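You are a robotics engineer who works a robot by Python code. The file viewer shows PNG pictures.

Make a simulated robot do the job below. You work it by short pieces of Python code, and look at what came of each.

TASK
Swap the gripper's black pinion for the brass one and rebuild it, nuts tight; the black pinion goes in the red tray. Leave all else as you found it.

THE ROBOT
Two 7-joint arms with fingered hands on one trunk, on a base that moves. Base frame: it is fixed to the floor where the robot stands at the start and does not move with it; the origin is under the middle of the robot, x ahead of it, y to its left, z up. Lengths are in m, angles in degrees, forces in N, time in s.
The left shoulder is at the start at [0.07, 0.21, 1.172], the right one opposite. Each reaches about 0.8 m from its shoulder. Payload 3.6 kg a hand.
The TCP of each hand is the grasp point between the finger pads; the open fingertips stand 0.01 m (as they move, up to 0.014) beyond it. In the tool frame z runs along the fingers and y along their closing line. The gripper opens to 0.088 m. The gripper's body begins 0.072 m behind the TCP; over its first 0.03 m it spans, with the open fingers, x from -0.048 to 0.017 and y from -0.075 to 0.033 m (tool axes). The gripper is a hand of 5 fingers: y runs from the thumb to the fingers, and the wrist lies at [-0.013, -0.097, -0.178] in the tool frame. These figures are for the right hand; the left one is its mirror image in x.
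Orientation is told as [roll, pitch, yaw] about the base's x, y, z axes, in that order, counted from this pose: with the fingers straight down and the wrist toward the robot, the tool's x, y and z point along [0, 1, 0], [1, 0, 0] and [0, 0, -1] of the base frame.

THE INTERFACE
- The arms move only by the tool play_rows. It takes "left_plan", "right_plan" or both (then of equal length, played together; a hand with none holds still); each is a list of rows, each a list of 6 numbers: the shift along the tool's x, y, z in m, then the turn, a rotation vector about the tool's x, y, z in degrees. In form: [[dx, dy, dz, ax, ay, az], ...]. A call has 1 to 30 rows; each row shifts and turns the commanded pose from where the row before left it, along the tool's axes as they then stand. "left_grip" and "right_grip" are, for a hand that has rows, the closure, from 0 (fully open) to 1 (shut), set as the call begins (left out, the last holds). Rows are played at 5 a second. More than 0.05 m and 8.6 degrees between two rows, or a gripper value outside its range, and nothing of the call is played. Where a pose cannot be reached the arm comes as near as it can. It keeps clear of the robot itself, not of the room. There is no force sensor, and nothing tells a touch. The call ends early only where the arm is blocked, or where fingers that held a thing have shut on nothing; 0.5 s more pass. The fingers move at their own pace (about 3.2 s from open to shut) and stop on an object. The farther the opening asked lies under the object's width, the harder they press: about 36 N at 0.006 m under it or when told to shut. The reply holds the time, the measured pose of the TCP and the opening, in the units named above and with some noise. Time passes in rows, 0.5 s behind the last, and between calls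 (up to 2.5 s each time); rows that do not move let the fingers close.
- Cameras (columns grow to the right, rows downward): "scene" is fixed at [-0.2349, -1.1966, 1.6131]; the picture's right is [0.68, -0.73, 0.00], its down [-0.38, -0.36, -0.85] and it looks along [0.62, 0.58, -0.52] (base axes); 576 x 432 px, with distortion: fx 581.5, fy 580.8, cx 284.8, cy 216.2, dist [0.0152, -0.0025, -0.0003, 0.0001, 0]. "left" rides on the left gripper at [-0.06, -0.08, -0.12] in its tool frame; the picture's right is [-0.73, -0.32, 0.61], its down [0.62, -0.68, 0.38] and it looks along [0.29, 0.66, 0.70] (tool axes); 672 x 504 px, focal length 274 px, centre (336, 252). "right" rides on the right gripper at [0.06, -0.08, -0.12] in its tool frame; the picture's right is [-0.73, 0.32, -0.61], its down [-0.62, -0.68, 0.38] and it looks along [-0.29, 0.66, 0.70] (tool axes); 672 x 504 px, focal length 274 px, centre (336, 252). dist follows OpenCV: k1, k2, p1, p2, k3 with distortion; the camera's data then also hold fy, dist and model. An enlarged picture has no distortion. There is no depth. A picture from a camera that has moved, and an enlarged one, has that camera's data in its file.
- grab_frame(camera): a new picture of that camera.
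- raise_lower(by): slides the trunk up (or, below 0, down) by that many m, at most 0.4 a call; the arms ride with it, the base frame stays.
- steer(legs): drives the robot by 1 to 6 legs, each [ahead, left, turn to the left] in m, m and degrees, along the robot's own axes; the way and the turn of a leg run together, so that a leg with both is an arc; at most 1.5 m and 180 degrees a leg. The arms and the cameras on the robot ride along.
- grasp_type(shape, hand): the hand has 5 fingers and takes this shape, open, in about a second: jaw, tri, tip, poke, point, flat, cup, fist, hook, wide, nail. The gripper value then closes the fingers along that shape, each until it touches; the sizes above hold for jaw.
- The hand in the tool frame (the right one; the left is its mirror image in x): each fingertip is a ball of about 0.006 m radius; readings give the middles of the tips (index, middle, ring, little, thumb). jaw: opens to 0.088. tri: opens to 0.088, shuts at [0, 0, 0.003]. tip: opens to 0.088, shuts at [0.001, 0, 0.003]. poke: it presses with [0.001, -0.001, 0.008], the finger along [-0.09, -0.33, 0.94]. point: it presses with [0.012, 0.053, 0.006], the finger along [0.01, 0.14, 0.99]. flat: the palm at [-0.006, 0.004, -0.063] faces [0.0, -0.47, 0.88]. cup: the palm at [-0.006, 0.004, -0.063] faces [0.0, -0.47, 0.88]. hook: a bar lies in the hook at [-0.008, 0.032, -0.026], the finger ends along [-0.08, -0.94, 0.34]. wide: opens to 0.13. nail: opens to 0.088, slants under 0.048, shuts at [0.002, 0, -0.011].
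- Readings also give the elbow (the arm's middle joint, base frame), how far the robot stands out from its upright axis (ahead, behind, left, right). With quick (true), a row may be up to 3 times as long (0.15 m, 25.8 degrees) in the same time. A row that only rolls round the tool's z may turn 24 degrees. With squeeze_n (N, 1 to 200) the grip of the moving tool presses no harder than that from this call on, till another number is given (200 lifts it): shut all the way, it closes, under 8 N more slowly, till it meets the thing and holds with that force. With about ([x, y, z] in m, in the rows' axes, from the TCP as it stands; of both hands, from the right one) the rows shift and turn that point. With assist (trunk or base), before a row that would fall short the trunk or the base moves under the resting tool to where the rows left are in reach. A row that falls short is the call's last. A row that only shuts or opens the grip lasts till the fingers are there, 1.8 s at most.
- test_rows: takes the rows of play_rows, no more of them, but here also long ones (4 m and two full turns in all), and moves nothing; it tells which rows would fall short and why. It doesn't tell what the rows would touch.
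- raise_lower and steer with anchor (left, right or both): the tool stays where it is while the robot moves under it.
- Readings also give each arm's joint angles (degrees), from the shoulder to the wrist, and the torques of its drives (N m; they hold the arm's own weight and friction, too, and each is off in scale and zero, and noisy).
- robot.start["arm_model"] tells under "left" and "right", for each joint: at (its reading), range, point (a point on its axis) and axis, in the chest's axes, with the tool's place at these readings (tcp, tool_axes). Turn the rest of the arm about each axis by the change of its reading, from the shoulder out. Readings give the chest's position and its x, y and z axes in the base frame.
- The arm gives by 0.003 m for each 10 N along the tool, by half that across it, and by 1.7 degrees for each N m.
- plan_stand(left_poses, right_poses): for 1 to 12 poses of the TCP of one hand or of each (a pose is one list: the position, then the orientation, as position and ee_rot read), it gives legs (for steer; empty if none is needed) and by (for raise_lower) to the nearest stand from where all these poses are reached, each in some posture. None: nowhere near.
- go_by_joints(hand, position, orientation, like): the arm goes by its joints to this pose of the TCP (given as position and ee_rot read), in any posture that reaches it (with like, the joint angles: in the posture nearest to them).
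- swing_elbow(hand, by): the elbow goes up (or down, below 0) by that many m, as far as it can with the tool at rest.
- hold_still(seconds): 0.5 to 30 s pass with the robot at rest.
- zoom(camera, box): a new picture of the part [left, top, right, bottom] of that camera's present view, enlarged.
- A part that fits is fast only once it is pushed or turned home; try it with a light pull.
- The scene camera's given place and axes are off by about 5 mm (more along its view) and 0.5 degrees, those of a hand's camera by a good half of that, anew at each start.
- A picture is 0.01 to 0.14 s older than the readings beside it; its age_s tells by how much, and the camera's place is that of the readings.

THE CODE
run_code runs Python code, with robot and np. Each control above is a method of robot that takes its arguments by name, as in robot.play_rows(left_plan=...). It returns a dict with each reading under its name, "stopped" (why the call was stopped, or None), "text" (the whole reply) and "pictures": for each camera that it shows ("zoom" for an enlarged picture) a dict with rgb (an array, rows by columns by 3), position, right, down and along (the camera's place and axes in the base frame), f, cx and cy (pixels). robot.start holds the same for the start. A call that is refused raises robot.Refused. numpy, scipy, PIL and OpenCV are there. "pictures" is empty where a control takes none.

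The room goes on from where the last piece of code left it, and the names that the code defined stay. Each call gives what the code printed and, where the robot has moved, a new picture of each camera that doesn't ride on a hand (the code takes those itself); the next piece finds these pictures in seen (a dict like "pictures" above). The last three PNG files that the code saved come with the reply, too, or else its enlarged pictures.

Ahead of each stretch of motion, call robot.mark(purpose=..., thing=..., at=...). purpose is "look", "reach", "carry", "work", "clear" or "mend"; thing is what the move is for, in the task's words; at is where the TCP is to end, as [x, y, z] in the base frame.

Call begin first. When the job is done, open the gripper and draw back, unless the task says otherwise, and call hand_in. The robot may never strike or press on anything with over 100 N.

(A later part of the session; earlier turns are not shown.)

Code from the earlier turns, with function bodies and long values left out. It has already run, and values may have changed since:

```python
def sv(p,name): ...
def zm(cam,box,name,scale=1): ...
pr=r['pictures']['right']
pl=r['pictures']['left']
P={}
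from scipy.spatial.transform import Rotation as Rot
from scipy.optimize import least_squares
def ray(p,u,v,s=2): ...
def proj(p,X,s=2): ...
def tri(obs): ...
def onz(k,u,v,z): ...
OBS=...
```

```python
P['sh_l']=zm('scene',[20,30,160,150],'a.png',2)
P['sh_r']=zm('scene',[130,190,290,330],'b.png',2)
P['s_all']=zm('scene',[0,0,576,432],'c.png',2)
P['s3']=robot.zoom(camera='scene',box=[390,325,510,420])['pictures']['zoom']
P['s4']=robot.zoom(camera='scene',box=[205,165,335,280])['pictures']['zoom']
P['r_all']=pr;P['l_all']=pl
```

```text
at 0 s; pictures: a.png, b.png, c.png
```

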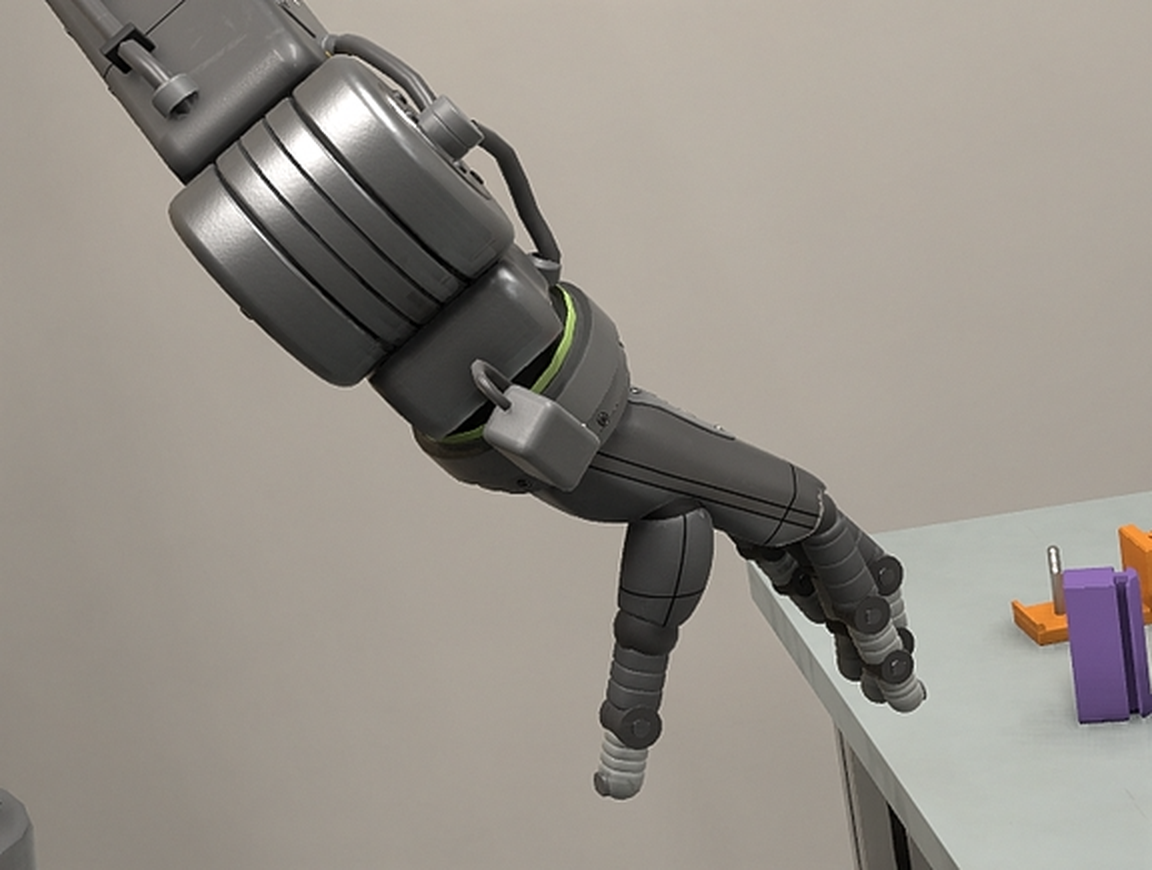

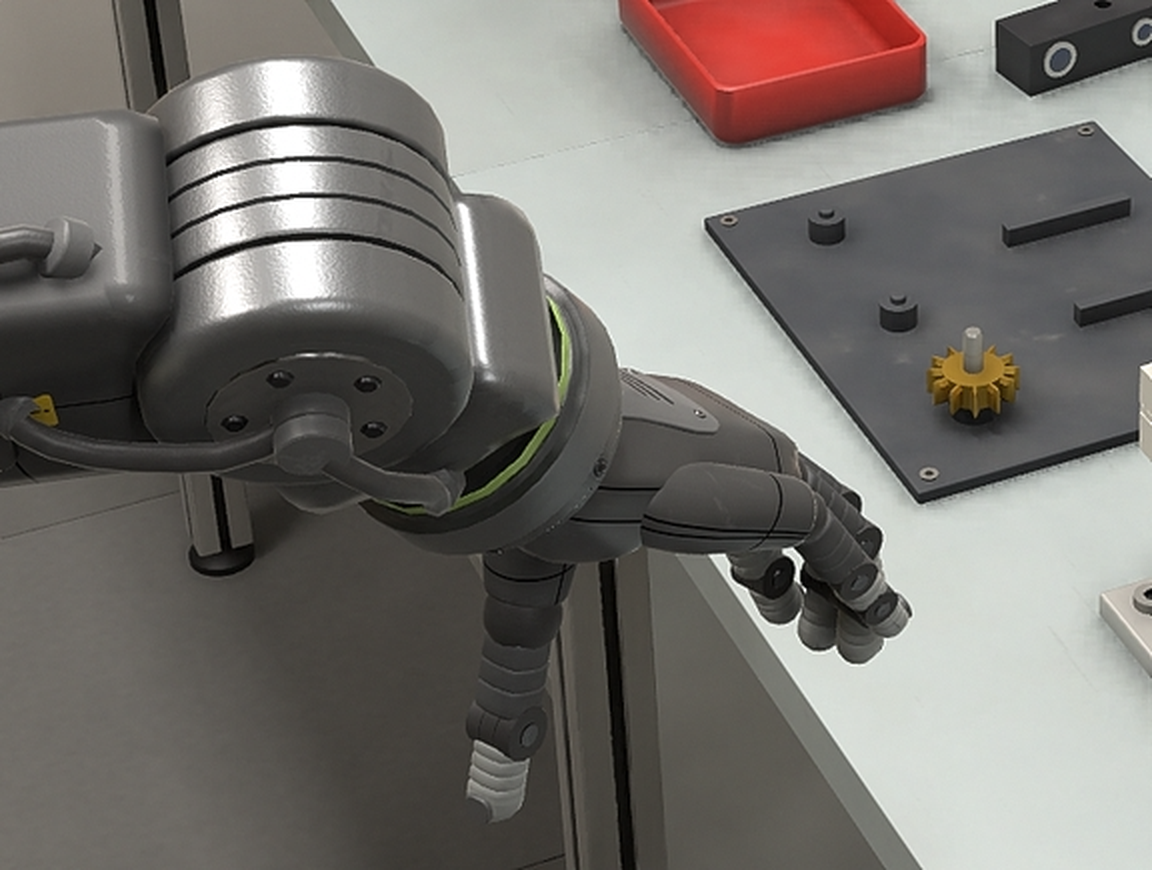

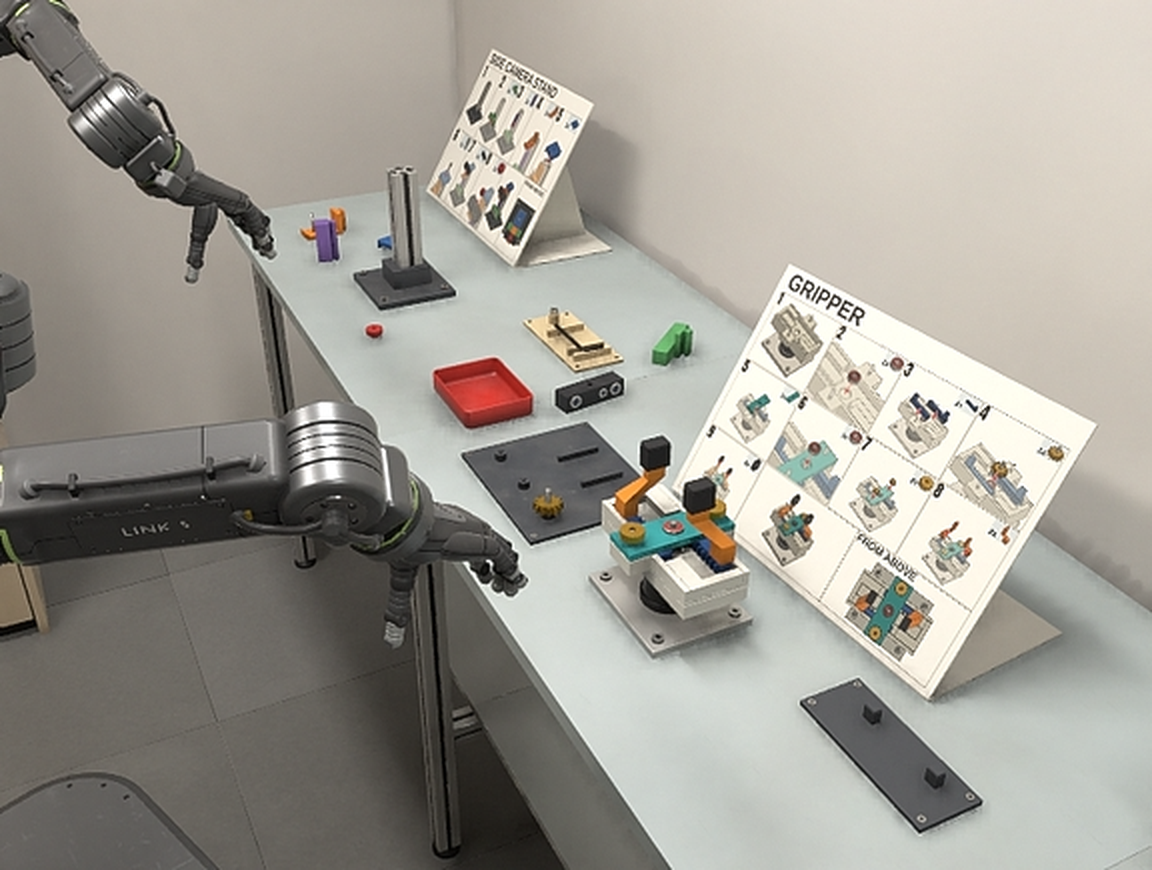

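```python
P['s_all']['f'],P['s_all']['cx'],P['s_all']['cy']
def camname(k): return {'s':'scene','r':'right','l':'left'}[k[0]]
CORR={'scene':np.zeros(6),'right':np.zeros(6),'left':np.zeros(6)}
def corrected(k,C=None):
    C=C or CORR; p=dict(P[k]); c=C[camname(k)]
    R=np.stack([p['right'],p['down'],p['along']],1); U,_,Vt=np.linalg.svd(R); R=U@Vt
    p['position']=p['position']+R@c[:3]; R=R@Rot.from_rotvec(c[3:]).as_matrix()
    p['right'],p['down'],p['along']=R.T; return p
def tri(obs,C=None):
    A=np.zeros((3,3));b=np.zeros(3);rs=[]
    for k,u,v in obs:
        o,d=ray(corrected(k,C),u,v); M=np.eye(3)-np.outer(d,d);A+=M;b+=M@o;rs.append((o,M))
    X=np.linalg.solve(A,b)
    return X,np.array([M@(X-o) for o,M in rs])
def onz(k,u,v,z):
    o,d=ray(corrected(k),u,v); return o+d*(z-o[2])/d[2]
SIG={'scene':np.array([.004,.004,.007,*[np.radians(.4)]*3]),'right':np.array([.002,.002,.004,*[np.radians(.25)]*3])}
SIG['left']=SIG['right']
LEVEL=[['mat_nr','mat_nl','mat_fl','mat_fr'],['b_nl','b_nr'],['peg1','peg2']]
def ba():
    def f(x):
        C={n:x[6*i:6*i+6]*SIG[n] for i,n in enumerate(CORR)}
        T={k:tri(o,C) for k,o in OBS.items() if len(o)>1}
        res=[t[1].ravel()/0.0003 for t in T.values()]
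        for g in LEVEL:
            z=np.array([T[k][0][2] for k in g]); res.append((z-z.mean())/0.0004)
        return np.concatenate(res+[x])
    s=least_squares(f,np.zeros(18),loss='soft_l1',f_scale=2,diff_step=None)
    for i,n in enumerate(list(CORR)): CORR[n]=s.x[6*i:6*i+6]*SIG[n]
    for n in CORR: print(n,CORR[n][:3]*1000,np.degrees(CORR[n][3:]))
ba()
X={k:tri(o)[0] for k,o in OBS.items()}
for a,b in [('mat_nr','mat_nl'),('b_nr','b_nl'),('h_nr','h_nl'),('mat_nl','mat_fl'),('cov_nr','cov_fr')]:
    d=X[b]-X[a]; print(a,b,np.degrees(np.arctan2(d[1],d[0])),np.linalg.norm(d))
YG=-20.5
OG=np.array([*X['shaft'][:2],0])
def Rz(a): return Rot.from_euler('z',a,degrees=True).as_matrix()
def toG(x): return (np.array(x)-OG)@Rz(YG)
def frG(g): return np.array(g)@Rz(YG).T+OG
for k,o in OBS.items(): print(k,X[k],toG(X[k]),np.linalg.norm(tri(o)[1],axis=1)*1000)
zt=X['mat_nr'][2]-0.005
for n,k,u,v,z in [('edge','s_all',672,868,zt),('edge','s_all',352,400,zt),('boardR','s3',705,212,zt+.003),('boardL','s0',549,233,zt+.003),('ten1','s3',452,246,zt+.022),('ten2','s3',740,532,zt+.022),('tray','s_all',482,380,zt+.028),('leg','s_all',447,850,0),('leg','s_all',306,563,0)]:
    x=onz(k,u,v,z); print(n,x,toG(x))
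x=tri([('s_all',1097,425),('r_all',542*2,164*2)]);print('board top',x[0],toG(x[0]))
print('robot',toG([0,0,0]))
```

```text
scene [-2.3262 -3.0287 -0.2646] [ 0.198   0.0478 -0.3189]
right [-0.1611  0.1406  1.4057] [ 0.1331 -0.249   0.1037]
left [ 0.5459 -0.3054  0.0581] [0.0184 0.0057 0.0084]
mat_nr mat_nl 69.49892928353111 0.19397989740070115
b_nr b_nl 69.28381110663823 0.11193666291869492
h_nr h_nl 69.76557315951081 0.16880157824174072
mat_nl mat_fl -20.390048613681756 0.16416071567979784
cov_nr cov_fr -21.55741149734456 0.12098782955404969
mat_nr [ 0.5251 -0.4342  0.8259] [-0.0817  0.1631  0.8259] [0.0103 0.0356 0.0458]
mat_nl [ 0.5931 -0.2525  0.826 ] [-0.0817  0.357   0.826 ] [0.0713 0.0989 0.1562]
mat_fl [ 0.747  -0.3097  0.8258] [0.0825 0.3574 0.8258] [0.3779 0.2278 0.2649]
mat_fr [ 0.6792 -0.4914  0.826 ] [0.0826 0.1634 0.826 ] [0.1979 0.1979]
peg1 [ 0.6135 -0.2889  0.8372] [-0.0498  0.3301  0.8372] [0.0294 0.0365 0.0072]
peg2 [ 0.5892 -0.3545  0.837 ] [-0.0496  0.2602  0.837 ] [0.189  0.1012 0.1614]
bp_top [ 0.5653 -0.4182  0.8617] [-0.0496  0.1921  0.8617] [0.3991 0.1061 0.4528]
nutN [ 0.4993 -0.5989  0.9308] [-0.0482 -0.0003  0.9308] [0.029 0.029]
shaft [ 0.5445 -0.6155  0.9233] [0.     0.     0.9233] [0.478 0.478]
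cov_nl [ 0.4938 -0.5751  0.9169] [-0.0617  0.0201  0.9169] [0.1758 0.1758]
cov_nr [ 0.48   -0.6134  0.9156] [-0.0612 -0.0206  0.9156] [0.0166 0.0166]
cov_fr [ 0.5925 -0.6579  0.9187] [ 0.0598 -0.0229  0.9187] [0.4755 0.4755]
b_nl [ 0.5209 -0.5471  0.8332] [-0.0461  0.0558  0.8332] [0.0391 0.0391]
b_nr [ 0.4813 -0.6518  0.8333] [-0.0465 -0.0561  0.8333] [0.0578 0.0578]
h_nl [ 0.5384 -0.5243  0.9101] [-0.0377  0.0833  0.9101] [0.0311 0.0311]
h_nr [ 0.48   -0.6827  0.9088] [-0.0369 -0.0855  0.9088] [0.2637 0.2637]
h_fr [ 0.551  -0.7068  0.9051] [ 0.038  -0.0832  0.9051] [1.0555 1.0555]
fL_a [ 0.5361 -0.5444  0.9306] [-0.0329  0.0637  0.9306] [0.2184 0.2184]
fL_b [ 0.5302 -0.5627  0.9299] [-0.0319  0.0444  0.9299] [0.1518 0.1518]
fL_c [ 0.53   -0.5631  0.9101] [-0.032   0.044   0.9101] [0.0457 0.0457]
fR_b [ 0.5365 -0.682   0.9296] [ 0.0157 -0.0651  0.9296] [0.0631 0.0631]
fR_c [ 0.5369 -0.6823  0.9089] [ 0.0162 -0.0652  0.9089] [0.1065 0.1065]
fR_d [ 0.5519 -0.6873  0.9295] [ 0.032  -0.0646  0.9295] [0.6519 0.6519]
padL_a [ 0.5492 -0.5647  0.9699] [-0.0135  0.0492  0.9699] [0.122 0.122]
padL_b [ 0.5443 -0.5792  0.9692] [-0.0129  0.034   0.9692] [0.124 0.124]
padL_c [ 0.5686 -0.5887  0.9698] [0.0131 0.0336 0.9698] [0.551 0.551]
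padR_a [ 0.5195 -0.6435  0.9698] [-0.0136 -0.0349  0.9698] [0.0883 0.0883]
padR_b [ 0.5142 -0.6587  0.9698] [-0.0133 -0.051   0.9698] [0.1567 0.1567]
rail1_a [ 0.6621 -0.346   0.8303] [0.0157 0.2936 0.8303] [0.6472 0.2721 0.71  ]
rail1_b [ 0.7093 -0.3682  0.8333] [0.0677 0.2894 0.8333] [0.426  0.3495 0.262 ]
rail2_a [ 0.6397 -0.4065  0.8302] [0.0159 0.2291 0.8302] [0.8352 0.3612 1.0079]
rail2_b [ 0.687  -0.4281  0.833 ] [0.0678 0.2255 0.833 ] [0.4808 0.3562 0.2465]
edge [ 0.283  -0.83    0.8209] [-0.1699 -0.2925  0.8209]
edge [ 0.5824 -0.0281  0.8209] [-0.1702  0.5635  0.8209]
boardR [ 0.5979 -0.8895  0.8239] [ 0.1459 -0.238   0.8239]
boardL [ 0.7139 -0.4858  0.8239] [0.1132 0.1808 0.8239]
ten1 [ 0.534  -0.8643  0.8429] [ 0.0773 -0.2367  0.8429]
ten2 [ 0.5049 -0.9434  0.8429] [ 0.0777 -0.321   0.8429]
tray [ 0.7101 -0.1537  0.8489] [-0.0067  0.4905  0.8489]
leg [ 0.5876 -0.1563  0.    ] [-0.1205  0.4453  0.    ]
leg [0.8952 0.6601 0.    ] [-0.1183  1.3177  0.    ]
board top [ 0.7425 -0.9302  1.0827] [ 0.2956 -0.2254  1.0827]
robot [-0.7256  0.3859  0.    ]
at 0 s; pictures: none, as the robot has not moved
```

```python
AM=robot.start['arm_model']
def rodr(a,t):
    K=np.array([[0,-a[2],a[1]],[a[2],0,-a[0]],[-a[1],a[0],0]]); return np.eye(3)+np.sin(t)*K+(1-np.cos(t))*K@K
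AMn={h:dict(at=np.array(m['at']),rng=np.array(m['range']),pt=np.array(m['point']),ax=np.array(m['axis'])/np.linalg.norm(m['axis'],axis=1)[:,None],tcp=np.array(m['tcp']),R=Rot.from_matrix(np.array(m['tool_axes']).T).as_matrix()) for h,m in AM.items()}
def fk(h,q):
    m=AMn[h];R=np.eye(3);t=np.zeros(3);pts=[];axs=[]
    for i in range(7):
        pts.append(R@m['pt'][i]+t);axs.append(R@m['ax'][i])
        Ri=rodr(m['ax'][i],np.radians(q[i]-m['at'][i])); t=R@(m['pt'][i]-Ri@m['pt'][i])+t; R=R@Ri
    return R@m['tcp']+t,R@m['R'],np.array(pts),np.array(axs)
R0=np.array([[0,1,0],[1,0,0],[0,0,-1.]]).T
def RofE(e): return Rot.from_euler('xyz',e,degrees=True).as_matrix()@R0
def EofR(R): return Rot.from_matrix(R@R0.T).as_euler('xyz',degrees=True)
def ik(h,p,R,q0,it=40,w=0.15):
    m=AMn[h];q=np.array(q0,float);mid=m['rng'].mean(1);half=(m['rng'][:,1]-m['rng'][:,0])/2
    for n in range(it):
        x,Rc,pts,axs=fk(h,q)
        e=np.r_[p-x,0.2*Rot.from_matrix(R@Rc.T).as_rotvec()]
        J=np.vstack([np.cross(axs,x-pts).T,0.2*axs.T])
        Jp=J.T@np.linalg.inv(J@J.T+1e-4*np.eye(6))
        g=-((q-mid)/half)**5/half*80*(w if n<it-4 else 0)
        dq=Jp@e+(np.eye(7)-Jp@J)@g
        dq*=min(1,0.3/max(1e-9,np.abs(dq).max()))
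        q=np.clip(q+np.degrees(dq),m['rng'][:,0],m['rng'][:,1])
    x,Rc,pts,_=fk(h,q)
    return q,np.linalg.norm(np.r_[p-x,0.2*Rot.from_matrix(R@Rc.T).as_rotvec()]),pts
for h in AMn:
    m=AMn[h]; print(h,np.linalg.norm(m['pt'][3]-m['pt'][1]),np.linalg.norm(m['pt'][5]-m['pt'][3]))
    for j4 in (2,20,40,60,90):
        q=m['at'].copy();q[3]=j4;pts=fk(h,q)[2];print(j4,np.linalg.norm(pts[5]-pts[1]))
P['l_base']=zm('left',[400,200,672,504],'a.png',2)
P['s_base']=zm('scene',[0,252,280,432],'b.png',2)
```

```text
left 0.30814146102074613 0.2926684301389543
2 0.5989074533954255
20 0.5990098688033655
40 0.581848638187667
60 0.5470216923100896
90 0.4641189170883434
right 0.30819068772433733 0.29262323899512843
2 0.598910051753532
20 0.5990153239510344
40 0.5818572499781753
60 0.5470333632389892
90 0.4641348750568209
at 0 s; pictures: a.png, b.png
```

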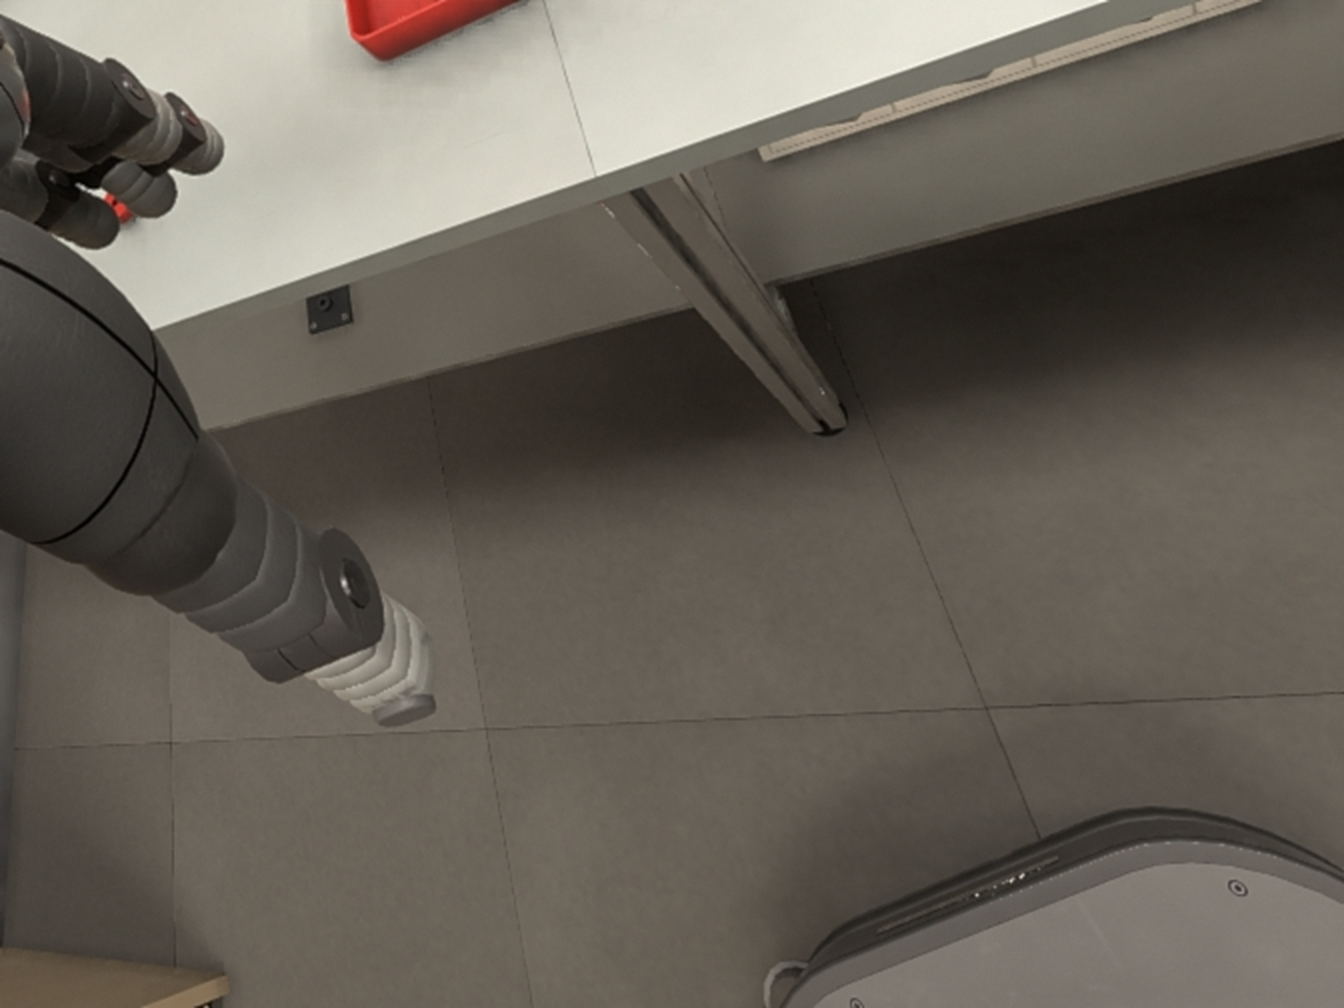

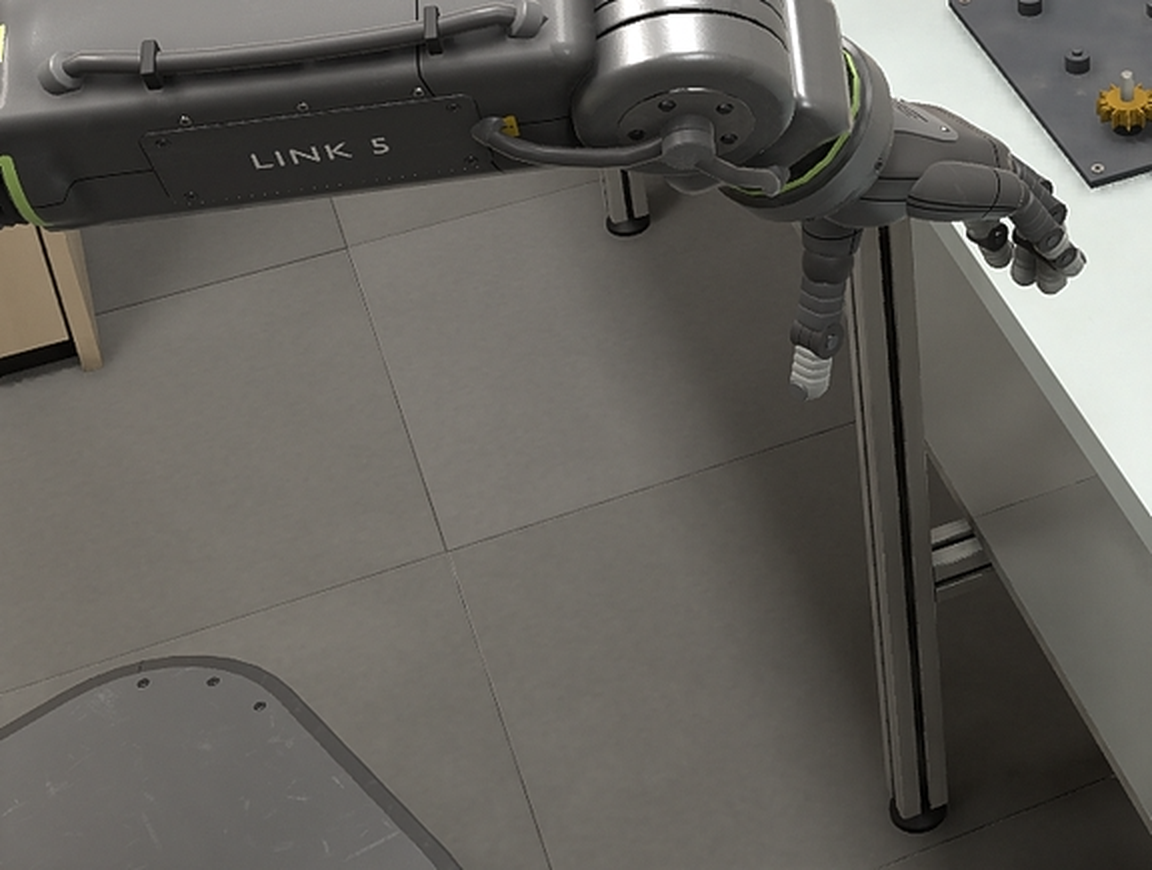

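```python
print(tri([('l_base',1238,888),('s_base',213,682)]))
for z in (0.25,0.3,0.35): print(onz('l_base',1150,845,z),onz('s_base',240,660,z))
print(onz('l_base',1140,808,0.05),onz('l_base',770,980,0.05))
print('shelf',toG(tri([('l_base',812,278),('s_base',975,515)])[0]))
def yawrange(h,g,stand,step=15):
    su,sv_,hd,cz=stand
    p=Rz(-hd)@(np.array(g)-[su,sv_,cz])
    best=None
    for q0 in (AMn[h]['at'],[110,50,-90,90,90,-60,30]):
        q,e,_=ik(h,p,Rz(-hd)@R0,q0,60)
        if best is None or e<best[1]: best=(q,e)
    if best[1]>1e-3: return None
    out=[]
    for s in (-1,1):
        q=best[0];y=0
        while abs(y)<180:
            q2,e,_=ik(h,p,Rz(y+s*step-hd)@R0,q,20)
            if e>1e-3: break
            q=q2;y+=s*step
        out.append(y)
    return out,np.round(best[0])
T={'nutN':[-.048,0,.925],'nutF':[.048,0,.925],'peg1':[-.05,.33,.84],'rails':[.042,.26,.836],'bp':[-.05,.192,.855],'tray':[-.007,.49,.87],'padL':[0,.042,.985],'padR':[0,-.042,.985],'ten1':[.053,-.225,.9],'ten2':[.053,-.31,.9]}
import time;t0=time.time()
for stand in [(-.48,0.0,0,1.17),(-.48,0.0,0,1.3),(-.45,0.0,0,1.35),(-.45,0.1,0,1.3)]:
    print(stand)
    for k in T:
        print('  ',k,'L',yawrange('left',T[k],stand) if k[:3]!='ten' else '','R',yawrange('right',T[k],stand) if k!='tray' else '')
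print(time.time()-t0)
```

```text
(array([ 0.1651, -0.1207,  0.4891]), array([[-0.0553,  0.0251,  0.0075],
       [ 0.0553, -0.0251, -0.0075]]))
[ 0.219  -0.1253  0.25  ] [0.2098 0.1514 0.25  ]
[ 0.2245 -0.1258  0.3   ] [0.1935 0.1021 0.3   ]
[ 0.23   -0.1263  0.35  ] [0.1772 0.0529 0.35  ]
[ 0.2182 -0.136   0.05  ] [0.2069 0.2076 0.05  ]
shelf [-0.0798  0.3988  0.3539]
(-0.48, 0.0, 0, 1.17)
   nutN L ([-150, 90], array([ 114.,   10., -126.,  122.,   57.,  -66.,  123.])) R ([-90, 165], array([ 114.,   11., -126.,  123.,   56.,  -67.,  123.]))
   nutF L ([-120, 60], array([ 104.,   15., -119.,  103.,   58.,  -64.,  101.])) R ([-60, 120], array([ 103.,   17., -117.,  103.,   57.,  -65.,  100.]))
   peg1 L ([-120, 30], array([ 63.,  83., -93., 124.,  33., -46.,  66.])) R None
   rails L ([-120, 120], array([ 70.,  62., -95., 109.,  37., -53.,  68.])) R None
   bp L ([-165, 15], array([  76.,   61., -106.,  132.,   28.,  -69.,   88.])) R ([0, 135], array([  92.,  -19., -117.,   82.,   58.,  -74.,  115.]))
   tray L ([-75, 60], array([ 70.,  88., -91.,  97.,  76., -33.,  17.])) R 
   padL L ([-135, 75], array([ 119.,   23., -122.,  119.,   64.,  -64.,  105.])) R ([-60, 135], array([ 119.,    8., -120.,  109.,   70.,  -64.,  109.]))
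   padR L ([-135, 60], array([ 119.,    6., -120.,  108.,   71.,  -64.,  109.])) R ([-75, 135], array([ 118.,   24., -121.,  120.,   63.,  -65.,  104.]))
   ten1 L  R ([-90, 105], array([ 77.,  59., -91., 113.,  45., -62.,  66.]))
   ten2 L  R ([-90, 90], array([ 68.,  69., -81., 109.,  51., -55.,  50.]))
(-0.48, 0.0, 0, 1.3)
   nutN L ([-165, 75], array([  86.,   12., -126.,  111.,   34.,  -73.,  121.])) R ([-75, 165], array([  86.,   13., -125.,  112.,   34.,  -74.,  120.]))
   nutF L ([-120, 60], array([  78.,   16., -111.,   92.,   36.,  -66.,   98.])) R ([-60, 120], array([  76.,   17., -109.,   92.,   35.,  -67.,   97.]))
   peg1 L ([-30, 45], array([ 45.,  70., -92., 106.,  10., -36.,  82.])) R None
   rails L ([-105, 45], array([ 52.,  52., -91.,  91.,  22., -41.,  74.])) R None
   bp L ([-180, 15], array([ 48.,  54., -95., 114.,   9., -60.,  88.])) R ([0, 120], array([  55.,  -16., -105.,   63.,   23.,  -76.,   99.]))
   tray L ([-75, 135], array([ 54.,  76., -95.,  81.,  68., -14.,  24.])) R 
   padL L ([-150, 90], array([  94.,   23., -121.,  113.,   41.,  -68.,  109.])) R ([-60, 150], array([  95.,    7., -121.,  103.,   48.,  -68.,  114.]))
   padR L ([-150, 60], array([  96.,    6., -122.,  103.,   49.,  -68.,  114.])) R ([-90, 150], array([  92.,   25., -119.,  114.,   40.,  -69.,  107.]))
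   ten1 L  R ([-105, 120], array([ 61.,  52., -94., 100.,  29., -50.,  73.]))
   ten2 L  R ([-120, 105], array([ 60.,  61., -91.,  96.,  35., -40.,  62.]))
(-0.45, 0.0, 0, 1.35)
   nutN L ([-75, 60], array([  74.,   13., -123.,  109.,   24.,  -78.,  120.])) R ([-60, 75], array([  73.,   15., -123.,  109.,   23.,  -78.,  119.]))
   nutF L ([-135, 60], array([  68.,   16., -109.,   91.,   26.,  -68.,   99.])) R ([-75, 135], array([  67.,   17., -108.,   92.,   26.,  -68.,   99.]))
   peg1 L ([-180, 60], array([ 43.,  66., -99., 101.,  -5., -34.,  98.])) R None
   rails L ([-120, 45], array([ 44.,  50., -90.,  88.,  12., -38.,  81.])) R None
   bp L ([-60, 15], array([ 38.,  52., -92., 109.,  -1., -58.,  91.])) R ([0, 120], array([ 40., -17., -96.,  57.,   5., -74.,  94.]))
   tray L ([-75, 150], array([  61.,   72., -115.,   78.,    3.,   -4.,   95.])) R 
   padL L ([-165, 90], array([  85.,   23., -121.,  114.,   31.,  -72.,  113.])) R ([-75, 150], array([  87.,    6., -123.,  104.,   40.,  -72.,  119.]))
   padR L ([-150, 60], array([  88.,    5., -124.,  103.,   41.,  -71.,  119.])) R ([-90, 165], array([  83.,   24., -120.,  114.,   30.,  -73.,  112.]))
   ten1 L  R ([-120, 120], array([ 57.,  51., -99.,  98.,  19., -47.,  83.]))
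   ten2 L  R ([-135, 105], array([ 52.,  61., -91.,  95.,  24., -36.,  71.]))
(-0.45, 0.1, 0, 1.3)
   nutN L ([-165, 30], array([  88.,   -8., -126.,  100.,   45.,  -75.,  127.])) R ([0, 180], array([  74.,   39., -116.,  126.,   19.,  -78.,  107.]))
   nutF L ([-135, 45], array([  79.,   -2., -115.,   82.,   42.,  -69.,  105.])) R ([-105, 135], array([  72.,   37., -106.,  108.,   27.,  -67.,   93.]))
   peg1 L ([-60, 30], array([ 42.,  61., -93., 116.,   3., -55.,  89.])) R None
   rails L ([-135, 30], array([ 52.,  42., -94.,  98.,  15., -56.,  85.])) R ([-15, 90], array([ 52., -14., -96.,  53.,  18., -66.,  89.]))
   bp L ([-180, 0], array([  52.,   38., -103.,  115.,    7.,  -75.,   98.])) R ([-30, 165], array([  69.,   -2., -121.,   92.,   29.,  -78.,  119.]))
   tray L ([-120, 60], array([ 50.,  77., -93., 102.,  23., -28.,  70.])) R 
   padL L ([-150, 60], array([  99.,    1., -124.,  106.,   51.,  -69.,  121.])) R ([-90, 165], array([  94.,   27., -123.,  121.,   37.,  -71.,  113.]))
   padR L ([-135, 15], array([  94.,  -12., -120.,   90.,   56.,  -71.,  116.])) R ([-90, 165], array([  82.,   49., -110.,  127.,   30.,  -71.,   94.]))
   ten1 L  R ([-135, 105], array([ 59.,  67., -93., 101.,  32., -38.,  65.]))
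   ten2 L  R ([-135, 90], array([ 56.,  72., -90.,  92.,  47., -27.,  46.]))
5.4483630657196045
at 0 s; pictures: none, as the robot has not moved
```

```python
from scipy.optimize import minimize
def margin(h,g,yaw,stand):
    su,sv_,hd,cz=stand
    p=Rz(-hd)@(np.array(g)-[su,sv_,cz]); best=-9
    for q0 in ([110,40,-100,100,60,-60,60],[70,70,-60,90,90,-50,-40],[70,20,-90,100,0,-50,120]):
        q,e,pts=ik(h,p,Rz(yaw-hd)@R0,q0,50)
        if e<1e-3: best=max(best,min((q-AMn[h]['rng'][:,0]).min(),(AMn[h]['rng'][:,1]-q).min()))
    return int(best)
need=[('right','padL',90),('right','padR',90),('right','ten1',90),('right','ten2',90),('left','nutN',-120),('left','nutN',0),('left','nutN',50),('left','nutF',-120),('left','nutF',0),('left','nutF',50),('left','peg1',0),('left','bp',-30),('left','rails',0),('left','tray',0)]
print([n[1]+str(n[2]) for n in need])
for su in (-.46,-.5):
  for sv_ in (-.08,-.04,0):
    for cz in (1.171,1.27):
        print(su,sv_,cz,[margin(h,T[k],y,(su,sv_,0,cz)) for h,k,y in need])
```

```text
['padL90', 'padR90', 'ten190', 'ten290', 'nutN-120', 'nutN0', 'nutN50', 'nutF-120', 'nutF0', 'nutF50', 'peg10', 'bp-30', 'rails0', 'tray0']
-0.46 -0.08 1.171 [29, 28, 24, 25, 26, 8, 9, 16, 15, 9, 25, 17, 35, 50]
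-0.46 -0.08 1.27 [35, 34, 28, 31, 28, 5, 5, 19, 14, 8, 38, 29, 47, 54]
-0.46 -0.04 1.171 [29, 27, 28, 20, 24, 12, 11, 17, 15, 9, 20, 14, 32, 51]
-0.46 -0.04 1.27 [35, 34, 31, 26, 26, 6, 6, 20, 13, 7, 33, 27, 41, 62]
-0.46 0 1.171 [28, 26, 26, 16, 23, 13, 9, 19, 16, 7, 16, 12, 27, 43]
-0.46 0 1.27 [35, 33, 31, 21, 25, 7, 6, 21, 13, 5, 29, 25, 36, 54]
-0.5 -0.08 1.171 [26, 25, 28, 21, 23, 12, 9, 9, 17, 9, 32, 25, 39, 48]
-0.5 -0.08 1.27 [31, 31, 32, 25, 27, 9, 7, 11, 18, 8, 45, 37, 49, 53]
-0.5 -0.04 1.171 [26, 24, 26, 16, 26, 13, 10, 10, 17, 8, 27, 22, 34, 49]
-0.5 -0.04 1.27 [31, 30, 29, 20, 30, 9, 7, 12, 17, 7, 40, 34, 44, 57]
-0.5 0 1.171 [25, 23, 21, 12, 27, 14, 9, 10, 17, 6, 23, 20, 30, 48]
-0.5 0 1.27 [31, 29, 25, 15, 29, 10, 6, 11, 16, 5, 36, 33, 39, 57]
at 0 s; pictures: none, as the robot has not moved
```

```python
tgt=frG([-.49,-.06,0]); th=np.radians(YG)
leg=Rz(-YG/2)@tgt/(np.sin(th/2)/(th/2)); print(tgt,leg)
robot.mark(purpose='reach',thing='gripper',at=[float(a) for a in tgt+Rz(YG)@np.array(robot.start['right_position'])])
S=robot.steer(legs=[[float(leg[0]),float(leg[1]),YG]]); print(S['text'])
```

```text
[ 0.0646 -0.5001  0.    ] [ 0.1533 -0.4832  0.    ]
clock: 3.4
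left_position: [0.4166, -0.7162, 1.0916]
left_ee_rot: [0.1, 0.1, -20.6]
left_width: 0.088
left_shape: jaw
left_fingertips: [[-0.0047, 0.0489, 0.0027], [0.01, 0.0494, 0.0031], [0.0235, 0.0495, -0.0001], [0.0361, 0.0478, -0.0166], [0.0001, -0.0493, 0.0005]]
left_joint angles: [126.0, 7.7, -101.2, 114.9, 84.3, -80.1, 107.9]
left_joint torques: [13.53, 1.83, 6.6, -4.11, -0.51, -0.15, 0.28]
left_elbow: [0.4445, -0.4099, 1.3478]
right_position: [0.0376, -1.1825, 1.0316]
right_ee_rot: [0.0, 0.2, -20.6]
right_width: 0.0877
right_shape: jaw
right_fingertips: [[0.0045, 0.0489, 0.0026], [-0.0093, 0.0502, 0.0026], [-0.0235, 0.0501, -0.0008], [-0.0355, 0.0483, -0.0155], [0.0011, -0.0502, 0.0015]]
right_joint angles: [81.7, 130.2, -81.9, 94.5, 118.6, -61.8, -40.9]
right_joint torques: [-2.65, 1.85, 5.39, -0.85, 0.42, 0.25, -0.04]
right_elbow: [-0.1974, -0.9047, 1.2021]
trunk travel left (down, up): [-0.707, 0.233]
robot x, y, heading: [0.0628, -0.5093, -20.6]
stands out: [0.468, 0.267, 0.287, 0.708]
chest position: [0.064, -0.5073, 1.1714]
chest axes: [[0.9358, -0.3524, -0.0008], [0.3524, 0.9358, 0.001], [0.0004, -0.0012, 1.0]]
at 3 s; pictures: scene
```

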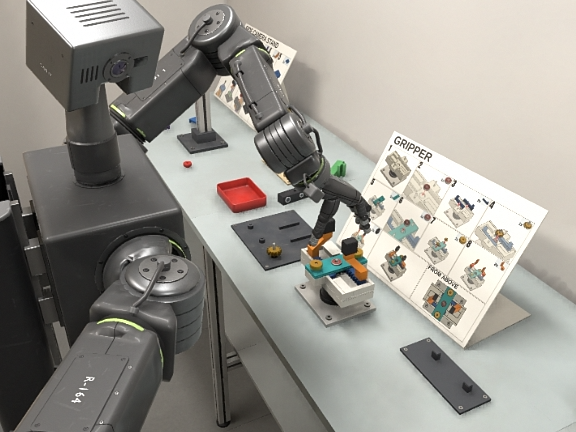

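```python
def camR(p):
    R=np.stack([p['right'],p['down'],p['along']],1); U,_,Vt=np.linalg.svd(R); return U@Vt
rs=[robot.grab_frame(camera='left') for i in range(8)]
print(rs[0].keys()); print(rs[0]['text'])
ps=[r['pictures']['left'] for r in rs]
print(np.array([p['position'] for p in ps])); print(np.array([np.degrees(Rot.from_matrix(camR(p)@camR(ps[0]).T).as_rotvec()) for p in ps]))
sv(ps[0],'a.png'); P['l_a']=ps[0]
P['r_a']=robot.grab_frame(camera='right')['pictures']['right']; sv(P['r_a'],'b.png')
```

```text
dict_keys(['stopped', 'text', 'taken', 'pictures'])
taken
[[ 0.3208 -0.7439  1.2121]
 [ 0.3208 -0.7439  1.2121]
 [ 0.3208 -0.7439  1.2121]
 [ 0.3208 -0.7439  1.2121]
 [ 0.3208 -0.7439  1.2121]
 [ 0.3208 -0.7439  1.2121]
 [ 0.3208 -0.7439  1.2121]
 [ 0.3208 -0.7439  1.2121]]
[[0. 0. 0.]
 [0. 0. 0.]
 [0. 0. 0.]
 [0. 0. 0.]
 [0. 0. 0.]
 [0. 0. 0.]
 [0. 0. 0.]
 [0. 0. 0.]]
at 3 s; pictures: a.png, b.png
```

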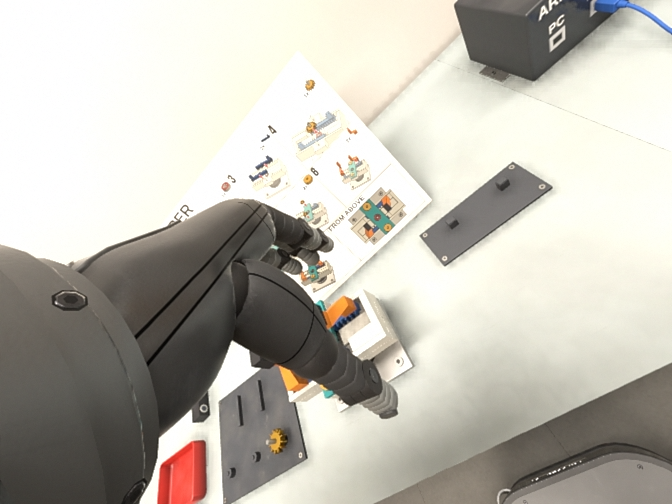

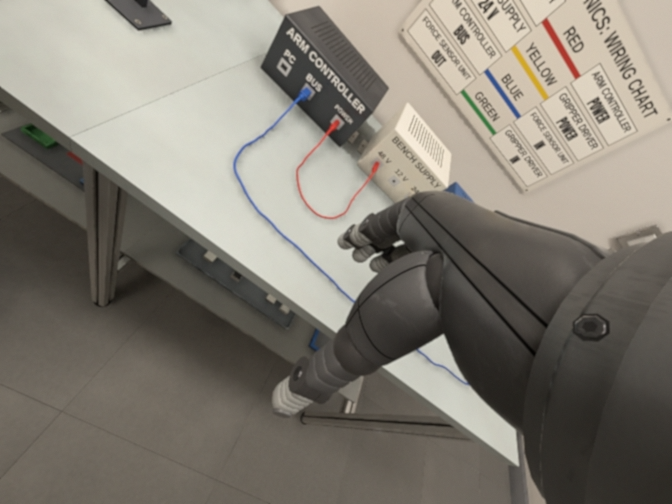

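```python
P['l1']=zm('left',[405,150,565,270],'a.png',2)
P['l2']=zm('left',[200,285,430,504],'b.png',2)
P['s3']=zm('scene',[390,325,510,420],'c.png',2)
```

```text
at 3 s; pictures: a.png, b.png, c.png
```

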